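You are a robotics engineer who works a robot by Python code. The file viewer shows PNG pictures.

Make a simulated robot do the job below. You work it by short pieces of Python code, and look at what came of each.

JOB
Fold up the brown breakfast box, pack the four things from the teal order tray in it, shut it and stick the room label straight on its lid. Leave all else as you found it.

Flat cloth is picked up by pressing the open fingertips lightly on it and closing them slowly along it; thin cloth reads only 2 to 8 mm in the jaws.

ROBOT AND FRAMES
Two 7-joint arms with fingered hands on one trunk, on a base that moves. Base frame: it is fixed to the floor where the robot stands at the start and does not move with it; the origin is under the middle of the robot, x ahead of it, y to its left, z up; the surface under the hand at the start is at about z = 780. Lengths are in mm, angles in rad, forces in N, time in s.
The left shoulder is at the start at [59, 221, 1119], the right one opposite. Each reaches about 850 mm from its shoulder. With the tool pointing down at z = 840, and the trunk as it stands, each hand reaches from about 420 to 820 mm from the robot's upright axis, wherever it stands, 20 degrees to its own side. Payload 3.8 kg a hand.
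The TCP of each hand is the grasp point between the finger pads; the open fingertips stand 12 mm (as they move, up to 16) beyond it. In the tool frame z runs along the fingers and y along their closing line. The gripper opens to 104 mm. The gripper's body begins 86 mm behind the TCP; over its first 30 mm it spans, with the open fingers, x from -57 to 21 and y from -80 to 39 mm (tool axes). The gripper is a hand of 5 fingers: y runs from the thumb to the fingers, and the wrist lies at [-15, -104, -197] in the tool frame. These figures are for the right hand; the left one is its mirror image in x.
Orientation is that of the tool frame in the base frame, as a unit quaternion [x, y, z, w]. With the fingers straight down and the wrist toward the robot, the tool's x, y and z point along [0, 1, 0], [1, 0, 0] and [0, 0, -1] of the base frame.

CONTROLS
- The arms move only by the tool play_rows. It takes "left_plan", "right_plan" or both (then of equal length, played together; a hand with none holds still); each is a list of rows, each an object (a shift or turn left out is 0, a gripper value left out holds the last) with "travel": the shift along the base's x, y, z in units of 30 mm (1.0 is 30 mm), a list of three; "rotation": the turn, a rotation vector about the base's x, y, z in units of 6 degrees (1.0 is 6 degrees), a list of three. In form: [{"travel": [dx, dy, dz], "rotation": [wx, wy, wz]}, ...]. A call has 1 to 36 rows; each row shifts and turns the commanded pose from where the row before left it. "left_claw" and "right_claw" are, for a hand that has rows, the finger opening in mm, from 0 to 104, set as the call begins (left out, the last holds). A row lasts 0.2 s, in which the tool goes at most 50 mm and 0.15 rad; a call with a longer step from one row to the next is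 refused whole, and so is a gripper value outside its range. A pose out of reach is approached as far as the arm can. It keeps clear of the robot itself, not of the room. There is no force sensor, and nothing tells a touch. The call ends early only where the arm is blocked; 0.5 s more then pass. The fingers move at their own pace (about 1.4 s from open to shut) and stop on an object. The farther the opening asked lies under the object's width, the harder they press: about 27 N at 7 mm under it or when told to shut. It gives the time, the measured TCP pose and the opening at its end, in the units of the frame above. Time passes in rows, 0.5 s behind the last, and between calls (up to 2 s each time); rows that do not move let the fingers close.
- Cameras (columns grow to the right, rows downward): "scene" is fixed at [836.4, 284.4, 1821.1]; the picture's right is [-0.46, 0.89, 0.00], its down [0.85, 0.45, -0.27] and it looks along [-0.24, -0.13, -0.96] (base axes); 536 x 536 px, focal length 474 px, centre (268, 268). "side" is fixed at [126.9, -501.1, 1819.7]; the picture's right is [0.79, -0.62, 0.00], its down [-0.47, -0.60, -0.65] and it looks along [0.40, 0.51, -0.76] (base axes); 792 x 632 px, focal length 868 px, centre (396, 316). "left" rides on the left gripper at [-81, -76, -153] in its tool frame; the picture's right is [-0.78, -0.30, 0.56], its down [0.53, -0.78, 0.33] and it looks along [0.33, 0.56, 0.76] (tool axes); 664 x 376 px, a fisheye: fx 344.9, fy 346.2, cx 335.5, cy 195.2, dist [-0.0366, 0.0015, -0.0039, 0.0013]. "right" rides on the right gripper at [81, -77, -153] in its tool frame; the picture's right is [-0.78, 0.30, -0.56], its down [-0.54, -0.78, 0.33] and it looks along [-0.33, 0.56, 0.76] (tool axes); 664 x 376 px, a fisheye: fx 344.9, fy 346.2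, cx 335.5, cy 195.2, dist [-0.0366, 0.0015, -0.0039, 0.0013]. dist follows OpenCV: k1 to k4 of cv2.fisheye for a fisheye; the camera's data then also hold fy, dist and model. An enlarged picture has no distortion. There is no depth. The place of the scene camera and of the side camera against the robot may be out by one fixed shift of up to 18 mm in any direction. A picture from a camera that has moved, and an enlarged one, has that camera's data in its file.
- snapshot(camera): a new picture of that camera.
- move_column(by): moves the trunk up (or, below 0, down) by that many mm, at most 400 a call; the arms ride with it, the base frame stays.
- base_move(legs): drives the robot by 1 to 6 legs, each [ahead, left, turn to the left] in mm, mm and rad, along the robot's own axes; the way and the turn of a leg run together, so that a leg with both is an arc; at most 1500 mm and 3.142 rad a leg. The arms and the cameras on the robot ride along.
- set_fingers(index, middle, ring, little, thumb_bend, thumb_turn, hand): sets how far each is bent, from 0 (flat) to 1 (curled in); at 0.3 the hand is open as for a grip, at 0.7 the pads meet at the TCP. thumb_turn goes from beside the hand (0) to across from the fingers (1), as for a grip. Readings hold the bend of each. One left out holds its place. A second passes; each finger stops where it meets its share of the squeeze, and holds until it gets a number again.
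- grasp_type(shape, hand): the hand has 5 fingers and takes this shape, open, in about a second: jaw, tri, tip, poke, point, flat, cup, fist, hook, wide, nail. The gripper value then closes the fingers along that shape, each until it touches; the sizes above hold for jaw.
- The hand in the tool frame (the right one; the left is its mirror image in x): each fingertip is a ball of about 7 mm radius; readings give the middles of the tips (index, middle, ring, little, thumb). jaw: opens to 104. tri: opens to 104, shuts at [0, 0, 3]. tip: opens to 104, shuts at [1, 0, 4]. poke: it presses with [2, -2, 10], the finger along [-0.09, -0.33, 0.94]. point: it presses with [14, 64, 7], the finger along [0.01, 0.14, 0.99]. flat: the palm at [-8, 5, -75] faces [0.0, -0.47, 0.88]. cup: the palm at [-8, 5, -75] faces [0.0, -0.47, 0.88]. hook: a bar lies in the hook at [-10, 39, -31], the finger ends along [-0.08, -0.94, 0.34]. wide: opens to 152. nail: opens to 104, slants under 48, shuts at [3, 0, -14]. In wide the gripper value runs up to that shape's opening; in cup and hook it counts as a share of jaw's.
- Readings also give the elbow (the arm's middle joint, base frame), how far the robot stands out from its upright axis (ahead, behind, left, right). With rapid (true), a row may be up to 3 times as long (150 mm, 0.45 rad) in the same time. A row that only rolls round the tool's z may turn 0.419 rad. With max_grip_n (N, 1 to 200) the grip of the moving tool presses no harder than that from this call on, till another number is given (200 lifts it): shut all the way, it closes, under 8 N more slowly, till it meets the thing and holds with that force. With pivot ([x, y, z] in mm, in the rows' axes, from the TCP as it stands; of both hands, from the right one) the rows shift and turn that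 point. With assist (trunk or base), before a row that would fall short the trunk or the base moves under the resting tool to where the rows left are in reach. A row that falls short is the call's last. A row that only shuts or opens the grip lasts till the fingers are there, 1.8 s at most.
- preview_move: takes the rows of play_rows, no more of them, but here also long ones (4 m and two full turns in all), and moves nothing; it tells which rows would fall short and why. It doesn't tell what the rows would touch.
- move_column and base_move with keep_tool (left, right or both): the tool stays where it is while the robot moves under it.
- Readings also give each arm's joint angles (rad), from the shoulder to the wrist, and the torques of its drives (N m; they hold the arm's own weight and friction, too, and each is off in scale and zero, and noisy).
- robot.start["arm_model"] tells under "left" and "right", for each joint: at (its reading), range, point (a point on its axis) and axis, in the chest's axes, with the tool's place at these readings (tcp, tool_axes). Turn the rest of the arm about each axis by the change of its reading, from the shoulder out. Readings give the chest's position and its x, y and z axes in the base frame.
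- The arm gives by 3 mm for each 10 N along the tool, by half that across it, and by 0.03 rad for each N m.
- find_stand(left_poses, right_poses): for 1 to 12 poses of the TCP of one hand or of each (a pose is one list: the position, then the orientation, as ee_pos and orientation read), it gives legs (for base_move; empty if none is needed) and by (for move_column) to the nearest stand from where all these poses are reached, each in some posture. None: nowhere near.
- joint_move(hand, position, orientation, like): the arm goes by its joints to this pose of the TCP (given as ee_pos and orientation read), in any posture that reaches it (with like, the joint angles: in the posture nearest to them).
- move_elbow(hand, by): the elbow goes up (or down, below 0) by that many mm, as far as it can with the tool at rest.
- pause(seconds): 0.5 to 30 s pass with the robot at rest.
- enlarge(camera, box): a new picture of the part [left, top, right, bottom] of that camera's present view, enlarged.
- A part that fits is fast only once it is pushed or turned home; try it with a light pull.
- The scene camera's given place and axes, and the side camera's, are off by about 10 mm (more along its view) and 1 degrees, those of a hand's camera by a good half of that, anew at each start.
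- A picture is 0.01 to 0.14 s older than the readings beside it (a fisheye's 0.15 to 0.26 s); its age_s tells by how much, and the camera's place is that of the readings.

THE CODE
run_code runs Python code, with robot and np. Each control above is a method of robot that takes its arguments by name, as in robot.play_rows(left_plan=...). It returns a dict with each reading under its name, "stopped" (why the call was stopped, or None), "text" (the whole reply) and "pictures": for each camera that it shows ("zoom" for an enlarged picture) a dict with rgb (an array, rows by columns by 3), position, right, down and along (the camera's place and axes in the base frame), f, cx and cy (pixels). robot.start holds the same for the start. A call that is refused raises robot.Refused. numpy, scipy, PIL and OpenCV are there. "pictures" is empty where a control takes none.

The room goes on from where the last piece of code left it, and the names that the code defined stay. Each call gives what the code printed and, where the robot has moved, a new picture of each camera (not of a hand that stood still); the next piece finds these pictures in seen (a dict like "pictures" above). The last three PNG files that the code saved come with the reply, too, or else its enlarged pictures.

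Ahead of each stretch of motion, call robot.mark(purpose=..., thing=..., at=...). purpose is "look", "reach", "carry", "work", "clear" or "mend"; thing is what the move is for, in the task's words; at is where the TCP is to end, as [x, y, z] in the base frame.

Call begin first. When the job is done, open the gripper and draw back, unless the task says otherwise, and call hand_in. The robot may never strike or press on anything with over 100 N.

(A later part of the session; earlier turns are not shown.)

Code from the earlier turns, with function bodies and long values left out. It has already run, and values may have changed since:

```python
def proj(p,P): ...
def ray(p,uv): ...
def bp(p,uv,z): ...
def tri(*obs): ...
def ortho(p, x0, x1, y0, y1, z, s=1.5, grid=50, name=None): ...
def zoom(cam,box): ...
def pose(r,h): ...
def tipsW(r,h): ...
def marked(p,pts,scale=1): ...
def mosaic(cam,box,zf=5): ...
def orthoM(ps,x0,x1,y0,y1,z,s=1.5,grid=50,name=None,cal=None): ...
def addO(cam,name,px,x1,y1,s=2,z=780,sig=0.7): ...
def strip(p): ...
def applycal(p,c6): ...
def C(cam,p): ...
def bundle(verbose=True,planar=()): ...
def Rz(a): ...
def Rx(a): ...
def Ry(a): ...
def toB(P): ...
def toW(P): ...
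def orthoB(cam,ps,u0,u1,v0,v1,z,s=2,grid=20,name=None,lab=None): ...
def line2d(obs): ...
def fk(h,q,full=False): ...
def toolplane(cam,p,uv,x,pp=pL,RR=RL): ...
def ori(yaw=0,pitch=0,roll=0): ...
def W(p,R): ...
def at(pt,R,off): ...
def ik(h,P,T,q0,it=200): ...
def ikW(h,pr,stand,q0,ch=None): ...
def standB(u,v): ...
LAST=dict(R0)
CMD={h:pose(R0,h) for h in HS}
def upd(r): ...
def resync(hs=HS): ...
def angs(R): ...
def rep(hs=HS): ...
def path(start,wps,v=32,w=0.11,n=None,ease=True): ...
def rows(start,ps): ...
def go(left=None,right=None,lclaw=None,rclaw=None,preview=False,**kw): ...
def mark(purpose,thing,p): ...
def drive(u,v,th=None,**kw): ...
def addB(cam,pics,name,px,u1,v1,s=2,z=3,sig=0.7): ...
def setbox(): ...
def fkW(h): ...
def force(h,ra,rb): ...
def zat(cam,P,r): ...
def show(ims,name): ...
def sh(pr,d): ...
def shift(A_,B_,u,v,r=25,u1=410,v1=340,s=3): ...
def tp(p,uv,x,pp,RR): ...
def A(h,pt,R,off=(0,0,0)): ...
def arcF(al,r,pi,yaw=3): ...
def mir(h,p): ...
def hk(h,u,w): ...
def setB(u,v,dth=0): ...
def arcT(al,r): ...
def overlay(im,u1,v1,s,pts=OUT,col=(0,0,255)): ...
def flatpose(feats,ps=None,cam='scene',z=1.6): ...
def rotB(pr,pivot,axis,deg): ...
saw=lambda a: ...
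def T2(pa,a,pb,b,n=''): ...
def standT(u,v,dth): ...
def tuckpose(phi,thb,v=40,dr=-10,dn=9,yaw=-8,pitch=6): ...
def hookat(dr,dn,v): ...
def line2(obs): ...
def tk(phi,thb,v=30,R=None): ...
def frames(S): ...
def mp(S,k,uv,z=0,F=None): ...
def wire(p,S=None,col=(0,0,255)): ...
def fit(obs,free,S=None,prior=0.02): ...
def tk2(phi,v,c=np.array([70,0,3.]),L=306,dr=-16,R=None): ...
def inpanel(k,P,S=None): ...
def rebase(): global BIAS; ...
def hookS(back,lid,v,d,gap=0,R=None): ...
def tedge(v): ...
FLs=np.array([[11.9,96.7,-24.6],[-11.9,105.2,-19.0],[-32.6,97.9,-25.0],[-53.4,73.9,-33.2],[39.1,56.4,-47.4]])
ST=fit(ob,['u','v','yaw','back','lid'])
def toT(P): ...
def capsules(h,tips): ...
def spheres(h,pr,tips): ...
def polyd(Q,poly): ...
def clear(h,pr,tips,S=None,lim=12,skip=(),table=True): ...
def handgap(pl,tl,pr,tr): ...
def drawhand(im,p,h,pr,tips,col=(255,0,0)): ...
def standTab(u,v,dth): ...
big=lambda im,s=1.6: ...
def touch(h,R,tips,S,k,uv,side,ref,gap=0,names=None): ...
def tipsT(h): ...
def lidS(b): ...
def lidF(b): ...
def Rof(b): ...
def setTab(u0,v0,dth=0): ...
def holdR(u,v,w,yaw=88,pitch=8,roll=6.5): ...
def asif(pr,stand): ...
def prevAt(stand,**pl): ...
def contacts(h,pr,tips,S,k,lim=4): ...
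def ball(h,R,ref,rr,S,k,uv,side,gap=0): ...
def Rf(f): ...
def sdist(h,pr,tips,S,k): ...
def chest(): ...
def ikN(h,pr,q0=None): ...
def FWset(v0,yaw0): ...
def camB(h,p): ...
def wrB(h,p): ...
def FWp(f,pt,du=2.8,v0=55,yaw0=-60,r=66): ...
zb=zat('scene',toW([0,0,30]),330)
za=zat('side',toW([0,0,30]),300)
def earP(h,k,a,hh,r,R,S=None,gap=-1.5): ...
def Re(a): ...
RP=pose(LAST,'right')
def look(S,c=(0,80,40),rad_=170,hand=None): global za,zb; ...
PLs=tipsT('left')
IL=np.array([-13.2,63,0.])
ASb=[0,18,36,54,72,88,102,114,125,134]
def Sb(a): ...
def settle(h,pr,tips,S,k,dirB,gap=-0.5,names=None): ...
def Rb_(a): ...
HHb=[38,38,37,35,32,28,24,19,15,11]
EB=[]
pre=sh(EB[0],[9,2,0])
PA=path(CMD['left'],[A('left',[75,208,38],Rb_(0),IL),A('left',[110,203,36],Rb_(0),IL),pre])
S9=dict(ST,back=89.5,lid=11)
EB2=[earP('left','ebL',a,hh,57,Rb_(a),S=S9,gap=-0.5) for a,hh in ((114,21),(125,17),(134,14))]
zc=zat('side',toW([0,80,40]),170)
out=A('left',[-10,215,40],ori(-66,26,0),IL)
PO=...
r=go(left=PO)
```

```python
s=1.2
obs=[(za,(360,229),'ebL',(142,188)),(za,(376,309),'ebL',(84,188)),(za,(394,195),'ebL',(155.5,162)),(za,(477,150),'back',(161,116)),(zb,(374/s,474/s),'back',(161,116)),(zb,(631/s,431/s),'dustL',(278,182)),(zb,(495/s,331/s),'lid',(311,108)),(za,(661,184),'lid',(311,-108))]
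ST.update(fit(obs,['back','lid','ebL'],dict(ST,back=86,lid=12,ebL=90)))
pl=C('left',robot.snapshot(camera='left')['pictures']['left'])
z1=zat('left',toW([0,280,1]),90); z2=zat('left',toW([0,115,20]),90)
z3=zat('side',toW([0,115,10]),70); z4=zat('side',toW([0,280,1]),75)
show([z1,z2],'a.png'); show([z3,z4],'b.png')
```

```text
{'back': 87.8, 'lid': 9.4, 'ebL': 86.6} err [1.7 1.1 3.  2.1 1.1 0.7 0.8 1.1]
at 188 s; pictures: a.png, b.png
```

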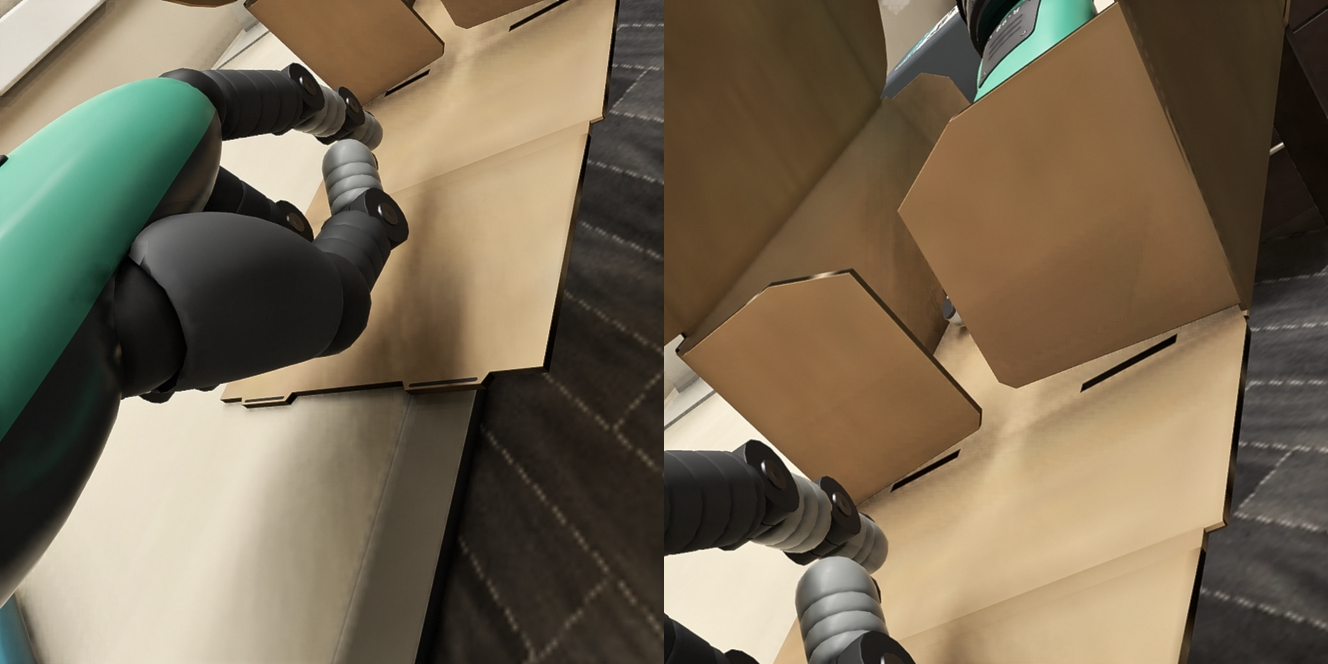

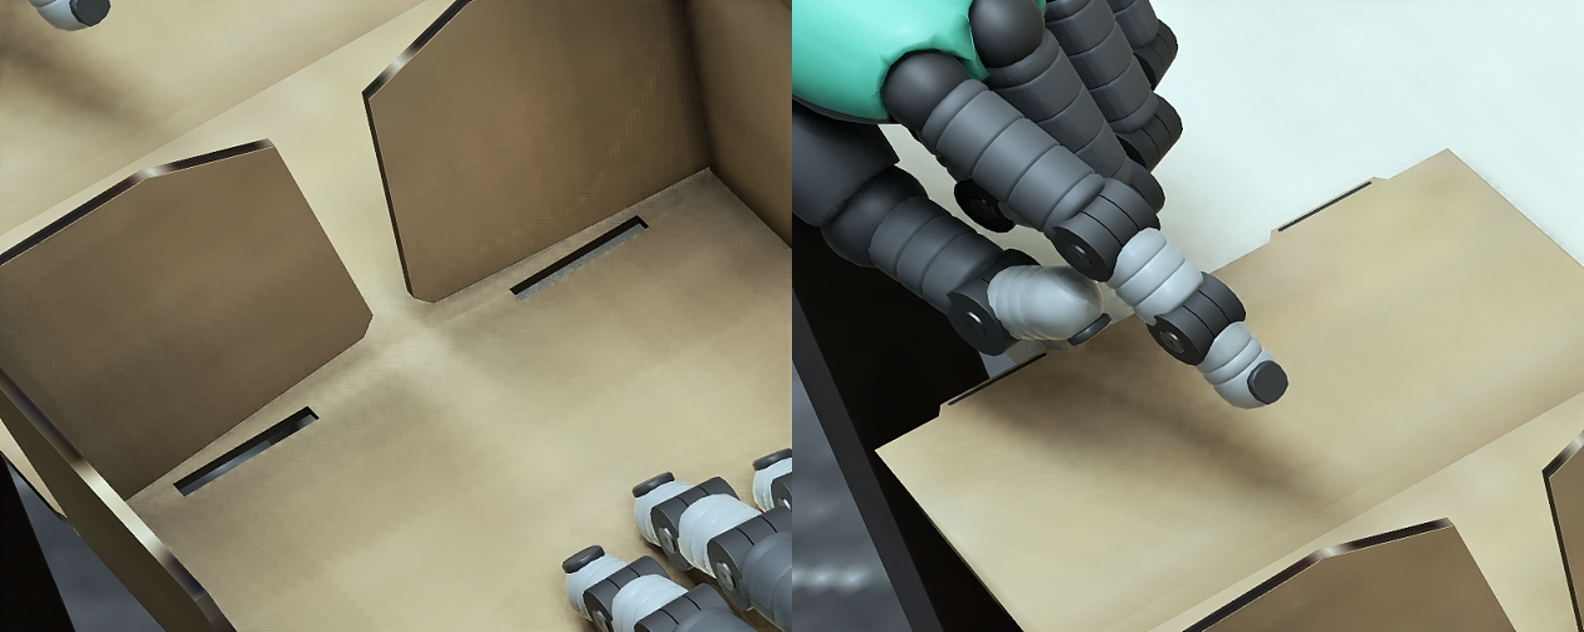

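```python
Rn=ori(-52,38,0)
n0=ball('left',Rn,IL,7.3,ST,'dustL',(243,166),1,gap=0)
n0=settle('left',sh(n0,[-25,0,0]),PLs,ST,'dustL',[-1,0,0],gap=0); print(contacts('left',n0,PLs,ST,'dustL'))
n1=sh(n0,[19,0,-1]); out=A('left',[-25,235,150],ori(-48,32,0),IL)
P=path(CMD['left'],[sh(n0,[-28,12,-25]),sh(n0,[-6,0,0])],v=34)+path(sh(n0,[-6,0,0]),[n1],n=4)
print([clear('left',p,PLs,lim=5) for p in P[:-4]])
mark('work','lid of the breakfast box',n1[0]); r=go(left=P)
mark('reach','left side wall of the breakfast box',toW([-120,320,-40])); r=go(left=path(CMD['left'],[sh(n0,[-10,3,0]),out],v=34))
r=upd(robot.set_fingers(index=0.0,middle=0.0,ring=0.0,little=0.0,thumb_bend=0.7,thumb_turn=1.0,hand='left')); print(LAST['left_fingertips'],LAST['left_bend'])
look(dict(ST,back=82.5),c=(20,100,90),rad_=190)
```

```text
{'i3': (0.0, 243, 165), 'i2': (3.9, 254, 174)}
[{}, {}, {}, {}, {}, {}, {}]
[[-11.1, 95.8, -22.7], [10.2, 6.1, -24.5], [26.2, 1.4, -30.3], [40.4, -2.0, -39.1], [-0.7, -3.1, 0.2]] [0.0, 0.79, 0.8, 0.82, 0.79, 0.99]
at 194 s; pictures: scene, left, side, a.png, b.png
```

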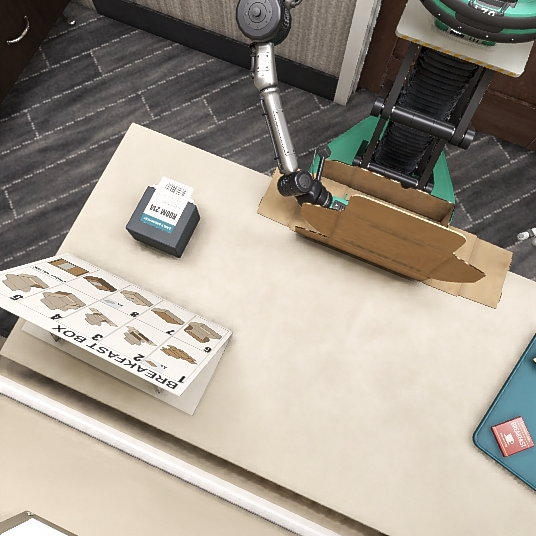

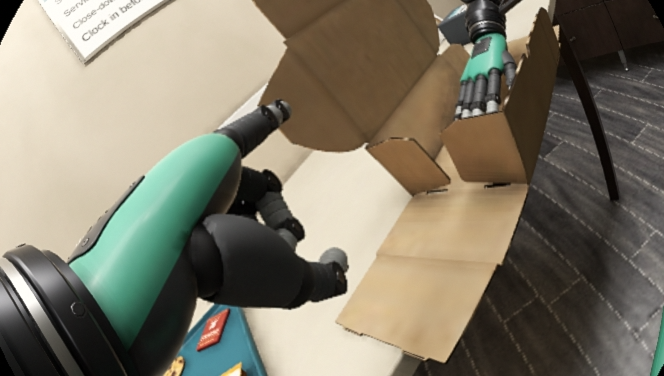

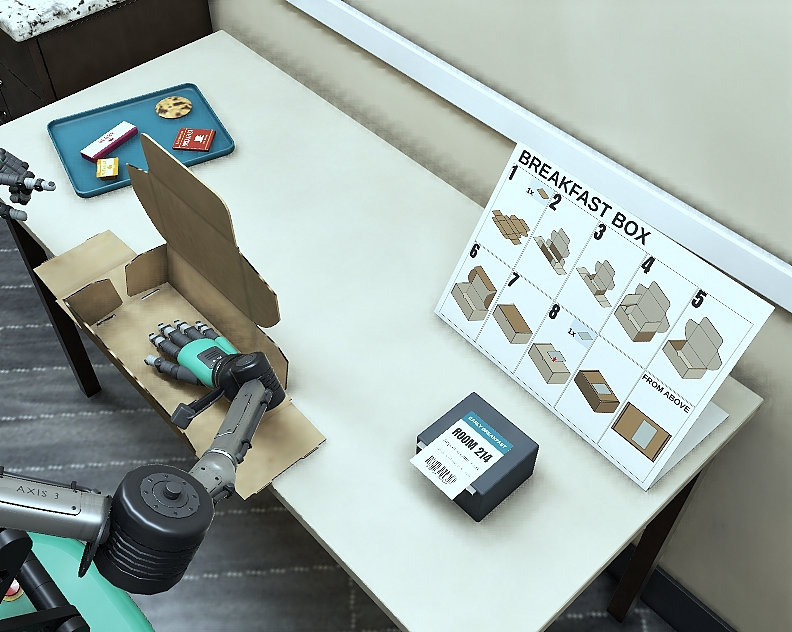

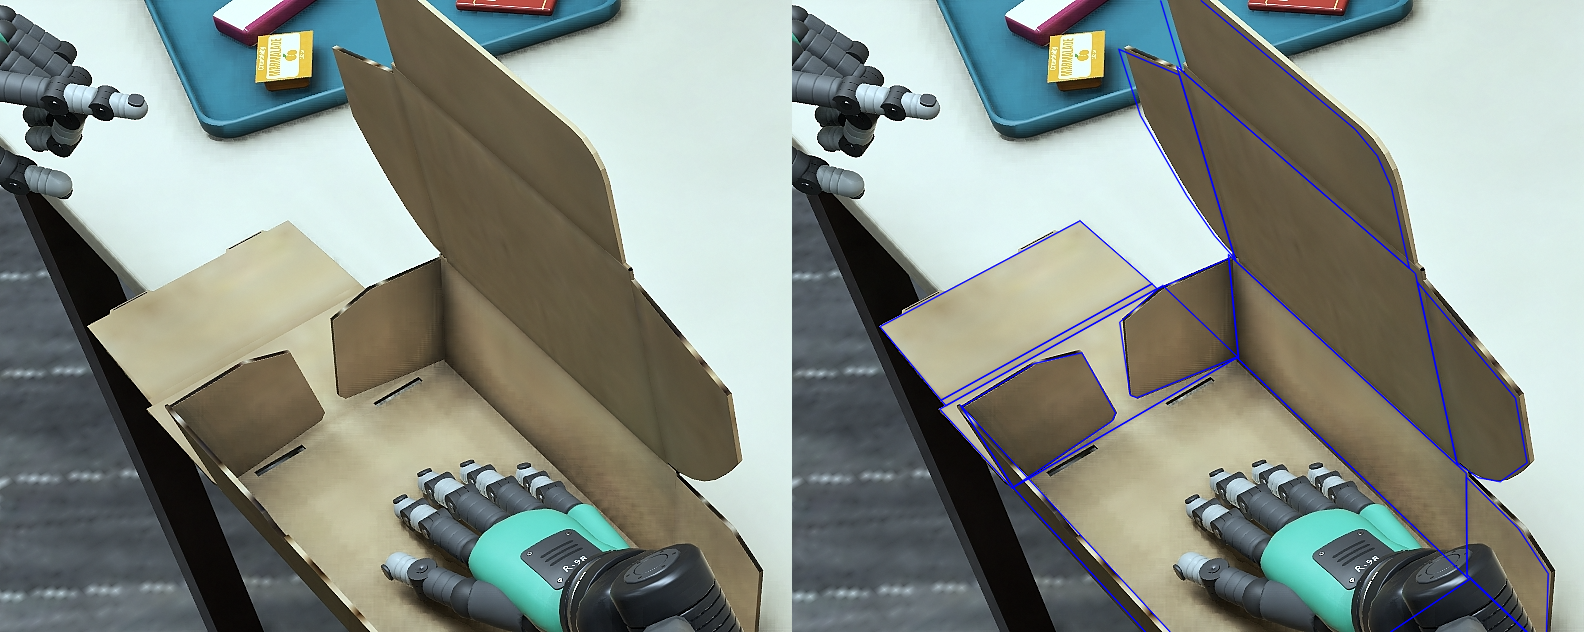

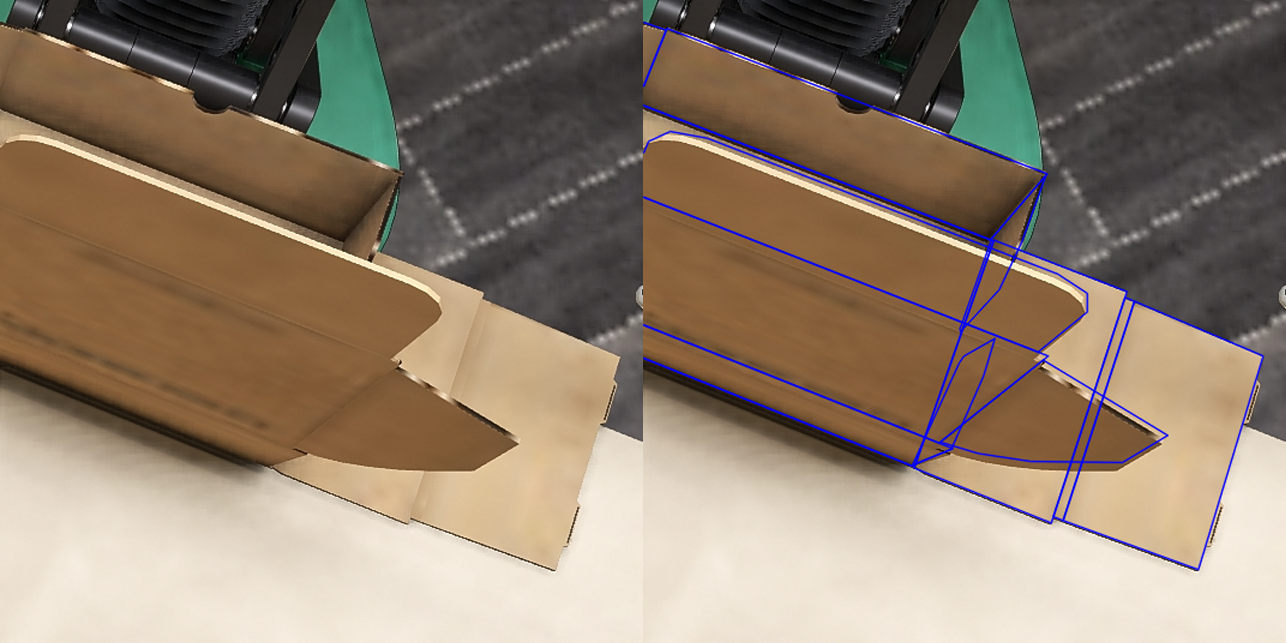

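```python
ST.update(back=81,lid=10.3)
FT=FLs*[-1,1,1]; FT[4]=[-0.5,-6,2]; FM=FT[1].copy()
def Sw(a,b,sd='L',S=None,sp=0.5): return dict(S or ST,**{'side'+sd:a,'strip'+sd:b*sp,'in'+sd:b*(1-sp)})
def wingP(h,a,b,u,d,R,tips,ref,gap=-0.5,S=None):
    sd='L' if h=='left' else 'R'; sg=1 if h=='left' else -1; S=Sw(a,b,sd,S); k='in'+sd; n=-frames(S)[k][0][:,2]
    return settle(h,ball(h,R,ref,7.3,S,k,(u,sg*(209+d)),-1,gap=25),tips,S,k,n,gap=gap,names=[x+y for x in 'imrl' for y in '123'])
WT=[(0,0,-48,52,-38,31,0),(12,5,-46,54,-41,28,0),(24,10,-40,57,-50,22,0),(36,14,-28,60,-62,16,0),(50,17,-14,62,-75,11,0),(64,19,-4,63,-84,8,0),(78,20,0,63,-88,6,0),(90,21,0,63,-88,4,0),(91,45,0,64,-88,2,0),(91,68,0,66,-88,0,0),(91,90,0,70,-88,0,0)]
WP=[wingP('left',a,b,u,d,ori(y,p,ro),FT,FM) for a,b,u,d,y,p,ro in WT]
for t,p in zip(WT,WP):
    S=Sw(t[0],t[1]); print(t[:2],contacts('left',p,FT,S,'inL',5),clear('left',p,FT,S,lim=14,skip=('inL',)),handgap(p,FT,RP,tipsT('right'))[0],toB(p[0]+p[1]@FT[4]).round(0))
u0=sh(WP[0],[0,0,-7]); u1=sh(u0,[-48,34,-2]); u2=sh(u1,[-12,0,70])
PA=path(CMD['left'],[u2,u1,u0],v=36)
print([clear('left',p,FT,lim=10) for p in PA])
r=robot.preview_move(left_plan=rows(CMD['left'],PA+WP)); print(r['text'][:300])
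```

```text
(0, 0) {'m2': (-0.5, -73, 280), 'm1': (3.0, -83, 287), 'r2': (3.2, -55, 292), 'i2': (3.4, -81, 256), 'm3': (3.7, -61, 270), 'i3': (4.3, -77, 254), 'r3': (4.4, -55, 292)} {'table:r3': 10} 218 [-122.  303.  -91.]
(12, 5) {'i2': (-0.5, -79, 263), 'i3': (-0.4, -75, 259), 'm2': (1.8, -73, 287), 'm1': (3.1, -79, 293), 'm3': (4.1, -58, 274)} {} 219 [-121.  311.  -49.]
(24, 10) {'i2': (-0.5, -72, 273), 'i3': (0.7, -72, 273)} {} 221 [-111.  323.   -5.]
(36, 14) {'i2': (-0.5, -58, 284), 'i3': (-0.1, -53, 269), 'm3': (3.8, -27, 268)} {} 212 [-86. 322.  42.]
(50, 17) {'m3': (-0.5, -14, 271), 'i3': (0.7, -39, 275), 'i2': (4.2, -42, 290)} {} 197 [-53. 305.  83.]
(64, 19) {'m3': (-0.5, -4, 272)} {} 181 [-28. 277. 108.]
(78, 20) {'m3': (-0.5, 0, 272)} {} 163 [-16. 243. 121.]
(90, 21) {'m3': (-0.5, 0, 272)} {} 143 [-16. 210. 125.]
(91, 45) {'m3': (-0.5, 0, 273)} {} 118 [-16. 183. 116.]
(91, 68) {'m3': (-0.5, 0, 275)} {} 91 [-16. 165. 100.]
(91, 90) {'m3': (-0.5, 0, 279), 'i3': (5.0, -24, 271)} {} 63 [-16. 153.  75.]
[{}, {}, {}, {}, {}, {}, {}, {}, {}, {}, {}, {'inL:m2': 9}, {'inL:m2': 6, 'inL:m1': 7, 'inL:i2': 9, 'inL:r2': 10, 'table:r3': 10}]
every row is in reach
left fingertips at the last pose, as now bent (base frame): [[369.0, 395.0, 879.0], [380.0, 487.0, 881.0], [395.0, 494.0, 887.0], [409.0, 498.0, 896.0], [368.0, 495.0, 857.0]]
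at 194 s; pictures: scene, side
```

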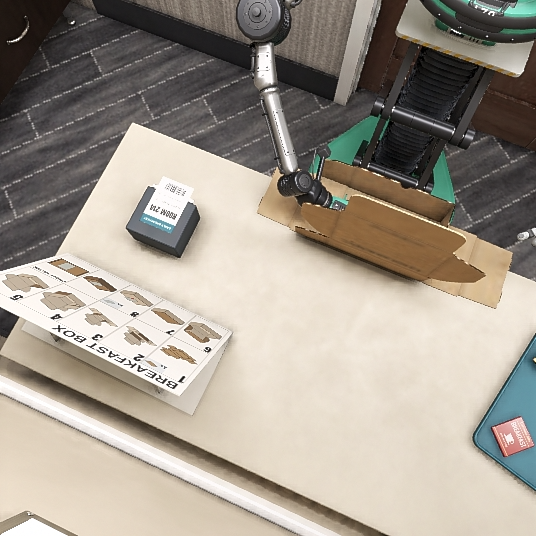

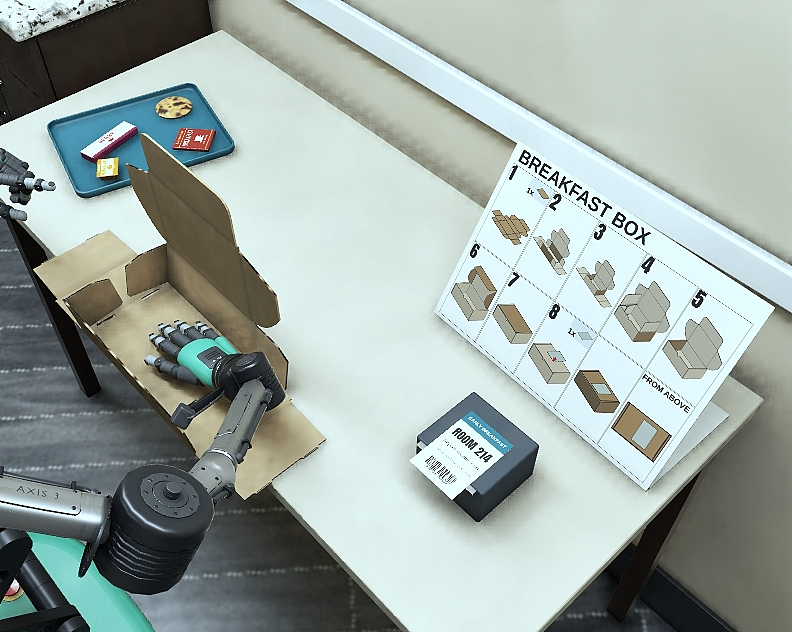

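```python
WT=[(0,0,-48,50,-38,40,0),(12,5,-45,53,-42,36,0),(24,10,-36,56,-53,28,0),(36,14,-24,59,-65,20,0),(50,17,-12,62,-77,12,0),(64,19,-4,63,-85,8,0),(78,20,0,63,-88,6,0),(90,21,0,63,-88,4,0),(91,45,0,64,-88,2,0),(91,68,0,66,-88,0,0),(91,90,0,70,-88,0,0)]
WP=[wingP('left',a,b,u,d,ori(y,p,ro),FT,FM) for a,b,u,d,y,p,ro in WT]
for t,p in list(zip(WT,WP))[:5]:
    S=Sw(t[0],t[1]); print(t[:2],contacts('left',p,FT,S,'inL',3),clear('left',p,FT,S,lim=14,skip=('inL',)))
u0=sh(WP[0],[0,0,-7]); u1=sh(u0,[-44,30,-2]); u2=sh(u1,[-12,0,70])
PA=path(CMD['left'],[u2,u1],v=36)
r=robot.preview_move(left_plan=rows(CMD['left'],PA+[u0]+WP)); print(r['text'][:100])
r=go(left=PA); print(LAST['left_fingertips'],LAST['left_bend']); rep(['left'])
```

```text
(0, 0) {'m2': (-0.4, -71, 276), 'm3': (1.4, -61, 269), 'r2': (2.1, -55, 291), 'i3': (2.8, -78, 252)} {'table:r3': 10}
(12, 5) {'i3': (-0.5, -75, 258), 'i2': (-0.1, -79, 262), 'm2': (2.6, -57, 273)} {}
(24, 10) {'i2': (-0.5, -69, 273), 'i3': (0.7, -69, 273)} {}
(36, 14) {'i3': (-0.5, -49, 269), 'i2': (0.3, -54, 283), 'm3': (1.8, -23, 267)} {}
(50, 17) {'m3': (-0.5, -12, 271), 'i3': (1.6, -37, 275)} {}
every row is in reach
left fingertips at the last pose, as now bent (base frame): [[369.0, 395.0, 87
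[[-11.5, 96.1, -23.6], [11.5, 89.4, -8.4], [30.5, 79.5, -13.5], [51.4, 64.9, -29.6], [0.3, -7.8, 1.9]] [0.0, 0.13, 0.16, 0.19, 0.79, 1.0]
left tcp [-153.1  322.8 -102.7] ypr [-38.3  40.    0.1] err [ 0.1  1.1 -0.9] [ 0.1 -0.  -0.3] w 92.6 fingers q [ 0.67  1.24 -2.01  1.43  1.07  1.14 -0.04]
   tips [[-114.4, 277.5, -22.9], [-96.5, 292.7, -38.8], [-93.3, 314.3, -41.2], [-97.3, 344.1, -38.2], [-156.7, 326.0, -109.2]]
at 197 s; pictures: scene, left, side
```

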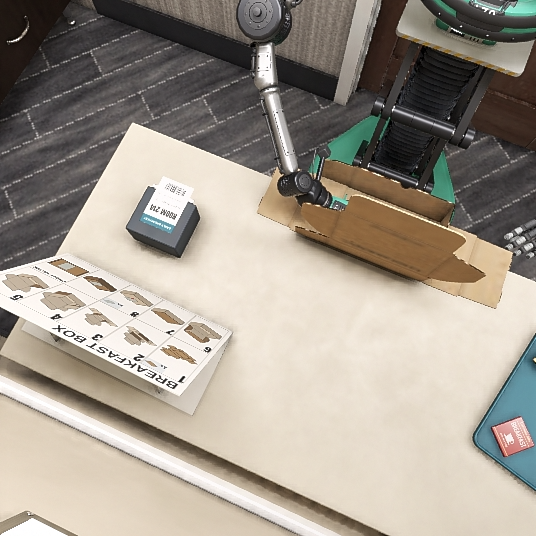

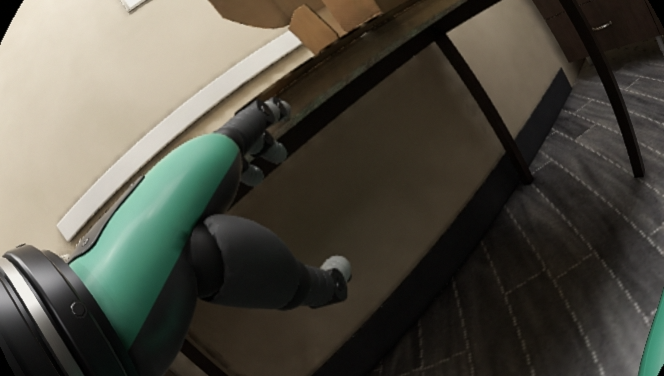

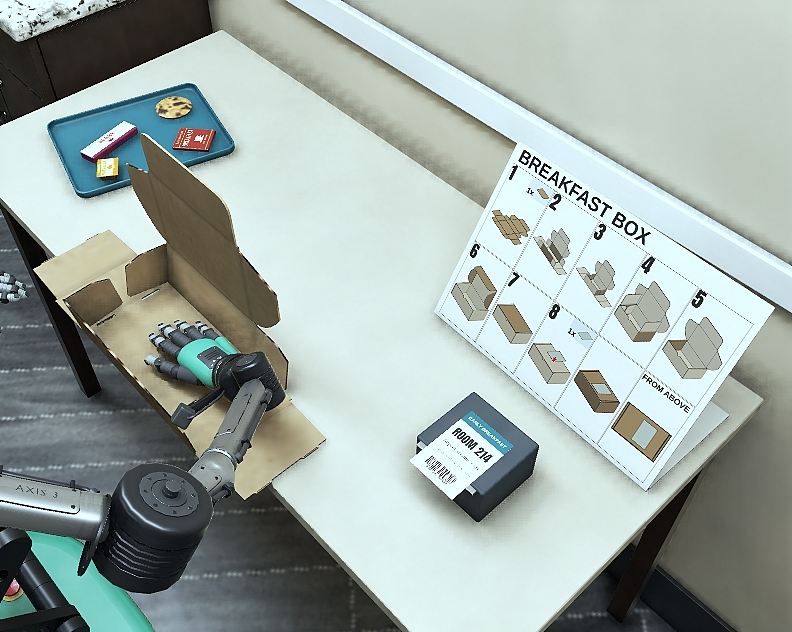

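```python
r=go(left=path(CMD['left'],[u0],v=20)); print(LAST['left_fingertips'],LAST['left_bend'])
mark('work','left side wall of the breakfast box',WP[7][0]); r=go(left=path(CMD['left'],WP[:6],v=24,w=0.11)); rep()
look(Sw(64,19),c=(0,150,70),rad_=190)
```

```text
[[-11.5, 96.1, -23.6], [10.6, 106.4, -19.2], [32.6, 96.8, -24.4], [53.9, 75.9, -37.0], [2.6, -19.0, 5.5]] [0.0, 0.0, 0.0, 0.0, 0.32, 1.0]
left tcp [-25.5 273.2 109.8] ypr [-84.8   8.1   0. ] err [-0.8  0.9 -1.3] [-0.1 -0.   0.2] w 103.3 fingers q [ 1.53  1.36 -1.74  1.74 -0.83  1.02  1.69]
   tips [[-29.7, 180.7, 147.5], [-6.1, 171.6, 146.4], [15.4, 184.1, 147.5], [34.6, 208.5, 157.1], [-24.4, 290.2, 102.4]]
right tcp [ -4.8 -60.8 -40.7] ypr [88.1 17.3  5.4] err [ 3.8  4.  10.1] [ 3.3 -1.  -0.3] w 0.0 flat q [ 1.01  0.7  -1.49  1.35  2.25 -0.78 -1.46]
   tips [[-8.2, 23.9, 12.0], [14.4, 33.5, 8.0], [35.6, 23.8, 7.2], [57.9, -1.3, 10.3], [-37.5, -20.4, 24.3]]
at 202 s; pictures: scene, left, side, a.png, b.png
```

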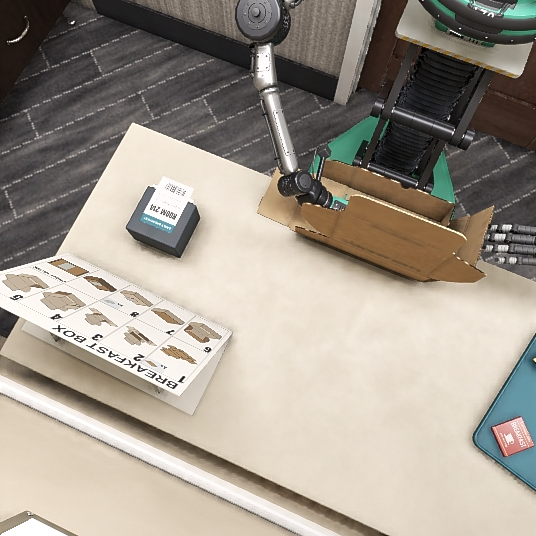

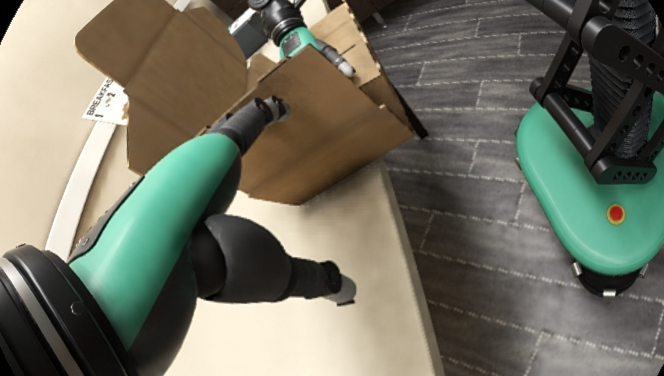

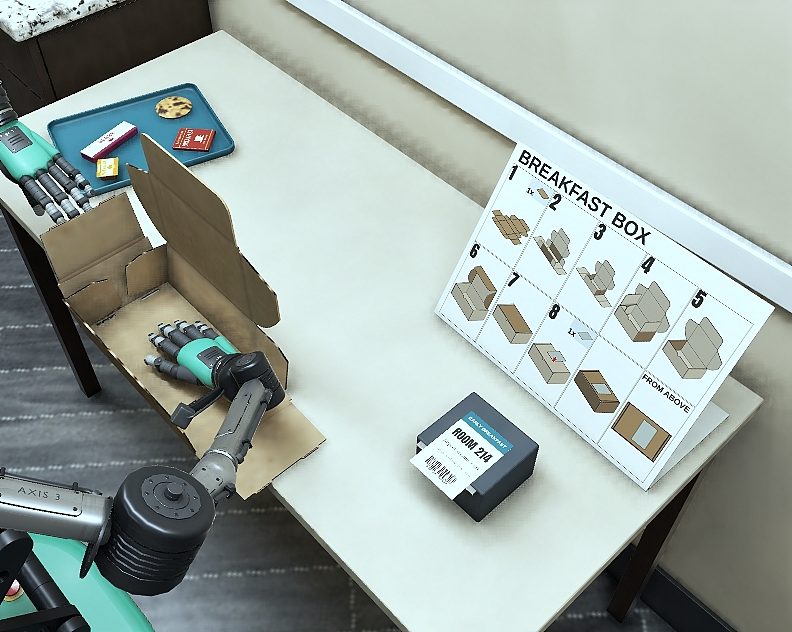

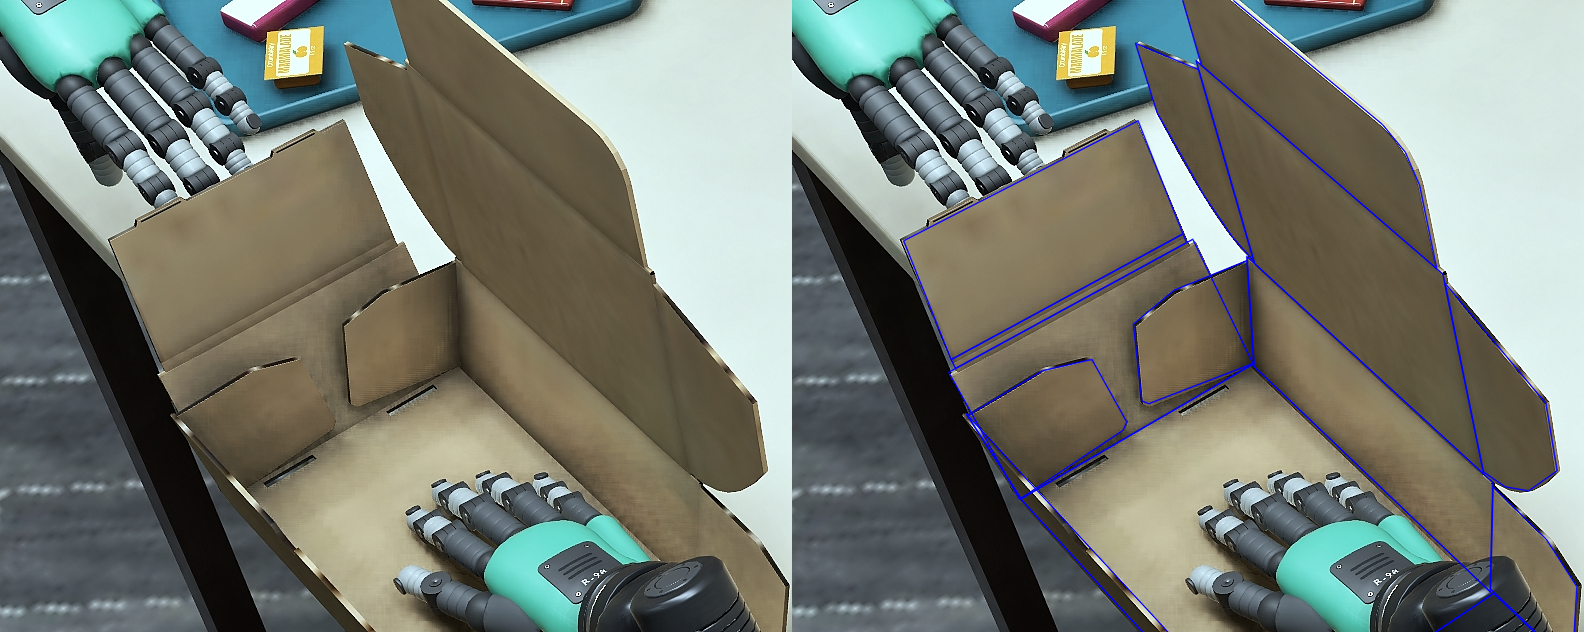

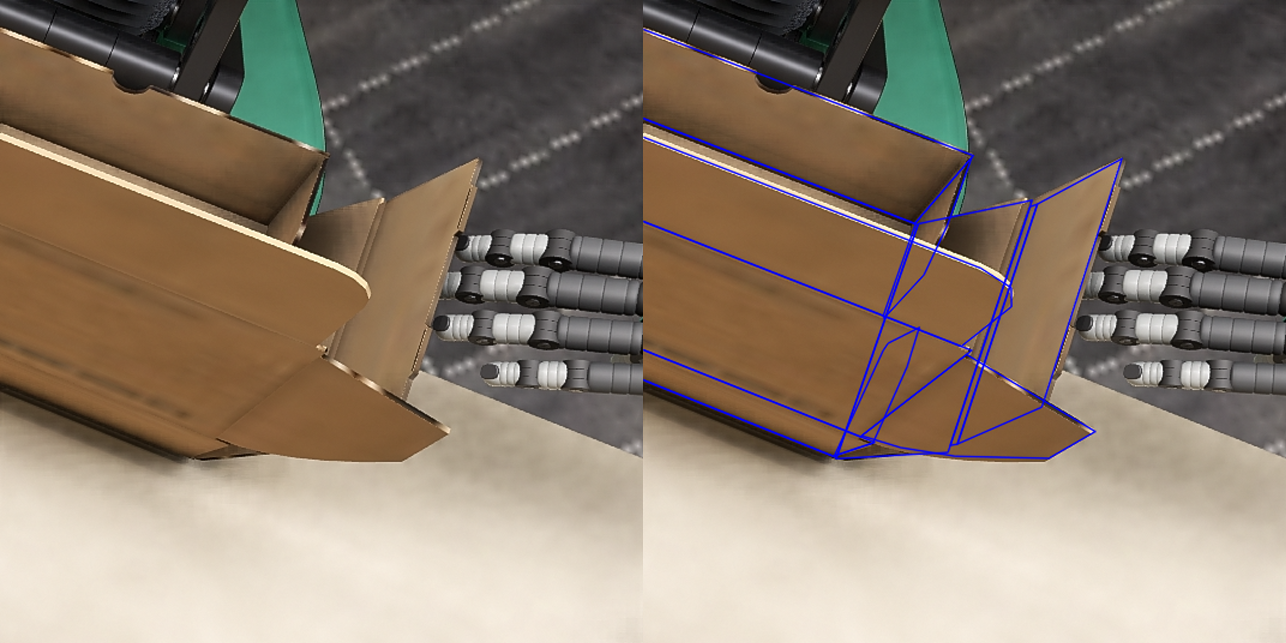

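```python
print(LAST['left_fingertips'],LAST['left_bend']); FT[4]=LAST['left_fingertips'][4]
r=go(left=path(CMD['left'],WP[6:10],v=20,w=0.11)); rep()
look(Sw(91,68),c=(0,110,70),rad_=150)
```

```text
[[-12.7, 96.1, -24.5], [10.0, 107.1, -21.8], [32.6, 96.8, -24.4], [53.9, 75.9, -37.0], [2.6, -17.7, 5.0]] [0.01, 0.0, 0.0, 0.0, 0.32, 1.0]
left tcp [-16.3 159.7 101. ] ypr [-88.1   0.3   0.1] err [-0.7  0.8 -1.4] [-0.3 -0.1 -0.1] w 103.4 fingers q [ 1.57  1.1  -1.76  1.85 -1.12  0.9   2.1 ]
   tips [[-25.9, 63.4, 126.1], [-12.4, 48.9, 128.5], [19.4, 64.2, 126.0], [40.0, 85.9, 138.6], [-14.3, 177.5, 95.9]]
right tcp [ -4.8 -60.3 -40.7] ypr [88.1 17.3  5.4] err [ 3.7  4.5 10.1] [ 3.3 -1.  -0.3] w 0.0 flat q [ 1.01  0.7  -1.49  1.35  2.25 -0.78 -1.46]
   tips [[-8.3, 24.4, 12.0], [14.3, 35.2, 8.6], [35.6, 24.3, 7.2], [57.9, -0.8, 10.3], [-37.6, -19.9, 24.3]]
at 204 s; pictures: scene, left, side, a.png, b.png
```

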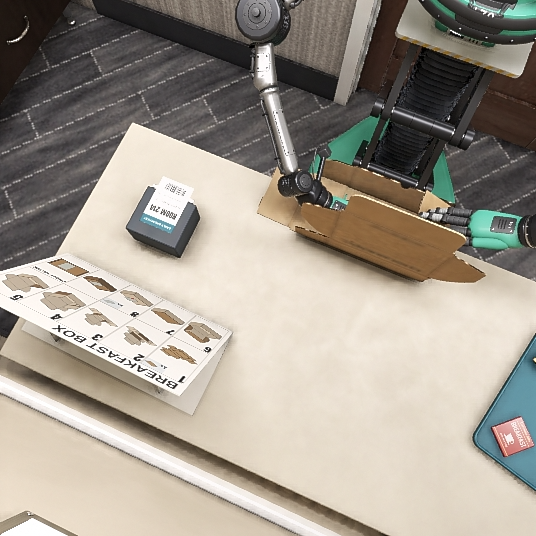

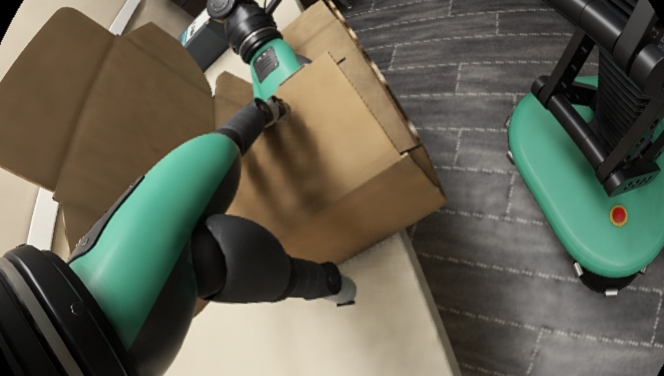

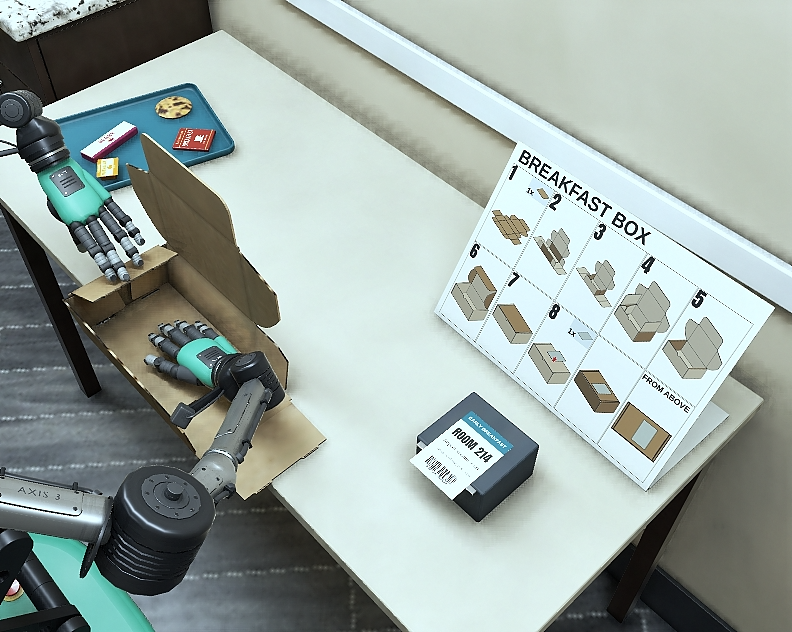

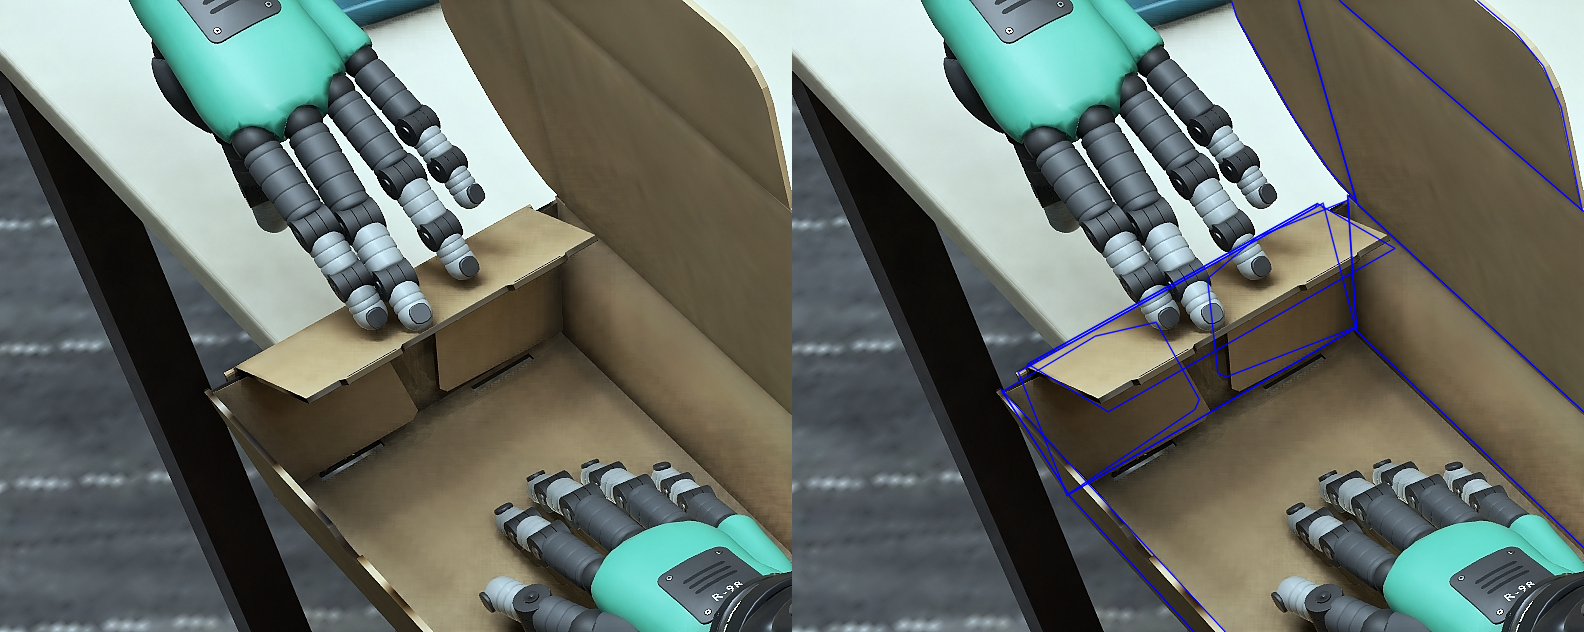

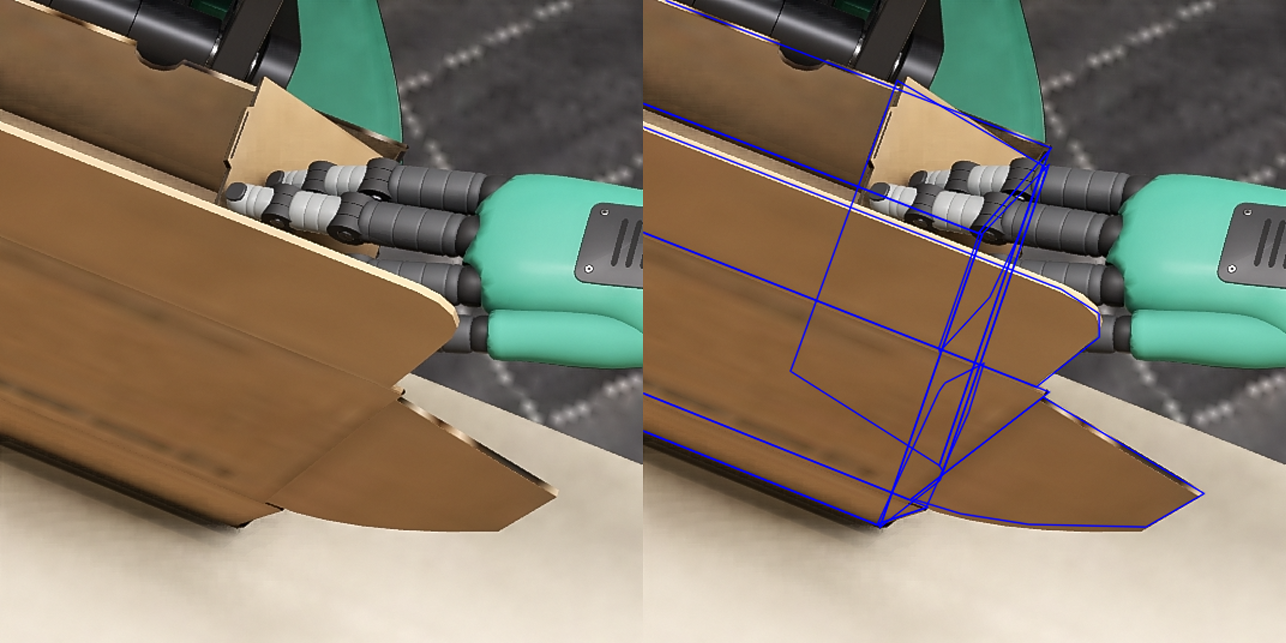

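```python
mark('work','left inner flap of the breakfast box',toW([-12,110,45]))
r=upd(robot.set_fingers(index=0.14,middle=0.17,ring=0.14,little=0.05,hand='left')); print(LAST['left_fingertips'],LAST['left_bend']); rep(['left'])
T1=tipsT('left'); TT=T1[4].copy()
for pit,hh in ((22,52),(18,56),(25,50)):
    p=A('left',[-13,127.5,hh],ori(-88,pit,0),TT)
    print(pit,toB(p[0]+T1@p[1].T).round(0).tolist(),[(b,contacts('left',p,T1,Sw(90,b),'inL',3)) for b in (82,90)],clear('left',p,T1,Sw(90,86),lim=10,skip=('inL',)))
```

```text
[[-8.9, 80.5, -9.0], [9.4, 92.6, -5.4], [30.0, 81.4, -10.0], [53.0, 74.6, -33.8], [2.5, -20.2, 5.9]] [0.13, 0.08, 0.14, 0.02, 0.81, 1.0]
left tcp [-15.2 158.4 103.3] ypr [-88.    0.5   0.2] err [ 0.4 -0.5  0.9] [-0.4 -0.3  0. ] w 87.2 fingers q [ 1.57  1.1  -1.76  1.85 -1.12  0.89  2.1 ]
   tips [[-21.3, 77.7, 112.9], [-2.6, 66.3, 109.5], [17.6, 78.2, 114.1], [40.3, 86.0, 137.9], [-13.4, 178.7, 97.2]]
22 [[-21.0, 39.0, 104.0], [-3.0, 27.0, 105.0], [18.0, 40.0, 105.0], [40.0, 56.0, 124.0], [-13.0, 128.0, 52.0]] [(82, {'i3': (-5.4, -21, 284), 'r3': (-4.0, 17, 284), 'm3': (-2.5, -2, 293)}), (90, {})] {'sideL:t3': 1, 'efL:t3': 5}
18 [[-21.0, 36.0, 101.0], [-2.0, 24.0, 102.0], [18.0, 37.0, 103.0], [40.0, 51.0, 123.0], [-13.0, 128.0, 56.0]] [(82, {'i3': (-8.1, -21, 287), 'r3': (-6.8, 17, 287), 'm3': (-2.9, -2, 293), 'm2': (1.4, -2, 286)}), (90, {})] {'sideL:t3': 1, 'efL:t3': 5}
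25 [[-21.0, 42.0, 106.0], [-3.0, 30.0, 108.0], [17.0, 43.0, 107.0], [40.0, 60.0, 126.0], [-13.0, 128.0, 50.0]] [(82, {'i3': (-2.5, -21, 282), 'm3': (-1.3, -2, 294), 'r3': (-1.1, 17, 281)}), (90, {})] {'sideL:t3': 1, 'efL:t3': 5}
at 206 s; pictures: scene, left, side
```

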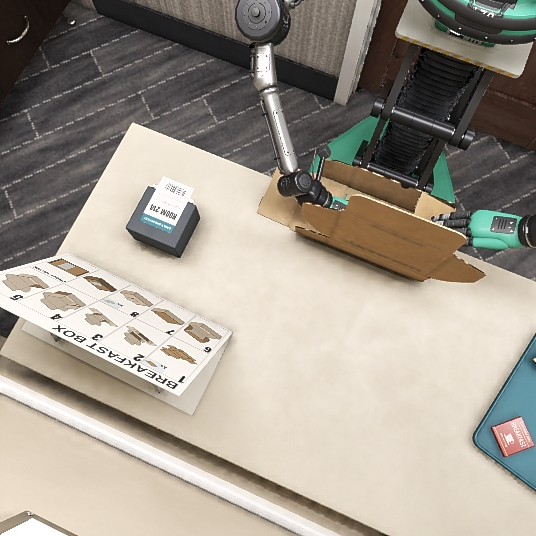

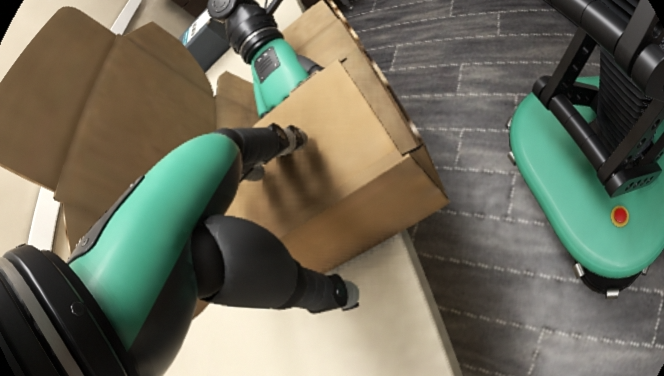

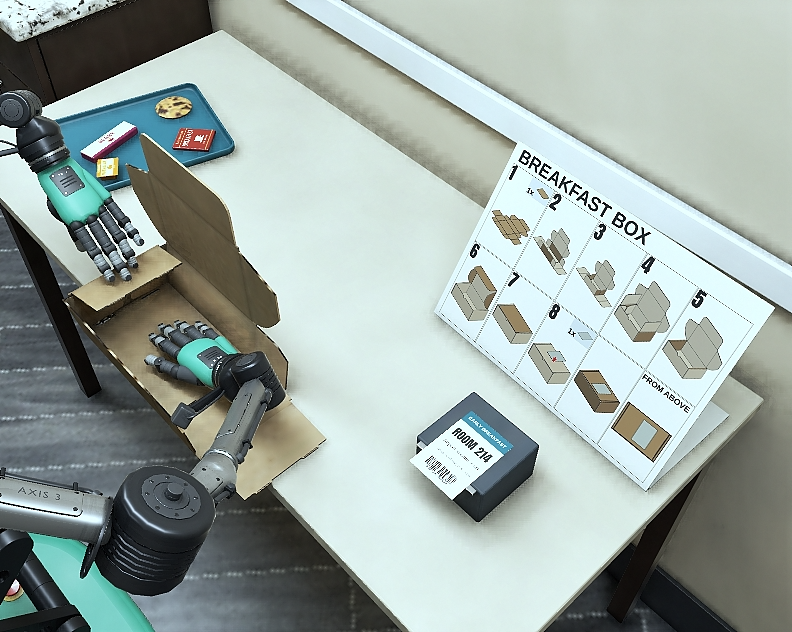

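```python
pA=A('left',[-13,128,51],ori(-88,21,0),TT)
r=go(left=path(CMD['left'],[pA],v=16,w=0.1)); rep(['left'])
r=upd(robot.set_fingers(index=0.33,middle=0.38,ring=0.33,little=0.15,hand='left')); print(LAST['left_fingertips'],LAST['left_bend']); rep(['left'])
look(Sw(90,108),c=(0,100,60),rad_=130)
```

```text
left tcp [-13.9 111.9  63.9] ypr [-88.  21.  -0.] err [1.  0.7 0.2] [-0.  0. -0.] w 88.9 fingers q [ 1.24  1.05 -1.61  1.7  -0.7   0.76  1.61]
   tips [[-20.2, 39.7, 101.2], [-7.6, 33.1, 93.0], [18.7, 40.6, 102.4], [41.1, 56.2, 122.1], [-12.0, 129.9, 50.5]]
[[-5.6, 53.5, 5.0], [11.6, 82.2, 1.5], [27.6, 56.7, -1.6], [49.3, 66.7, -27.2], [0.9, -16.2, 3.7]] [0.34, 0.15, 0.33, 0.15, 0.67, 1.0]
left tcp [-15.3 113.   62.1] ypr [-87.9  21.2   0. ] err [-0.4  1.8 -1.6] [-0.2 -0.1  0.1] w 53.6 fingers q [ 1.24  1.05 -1.61  1.7  -0.7   0.76  1.6 ]
   tips [[-19.0, 61.2, 76.8], [-0.8, 36.3, 90.5], [14.2, 61.8, 84.2], [35.9, 62.6, 111.7], [-14.9, 126.8, 52.8]]
at 209 s; pictures: scene, left, side, a.png, b.png
```

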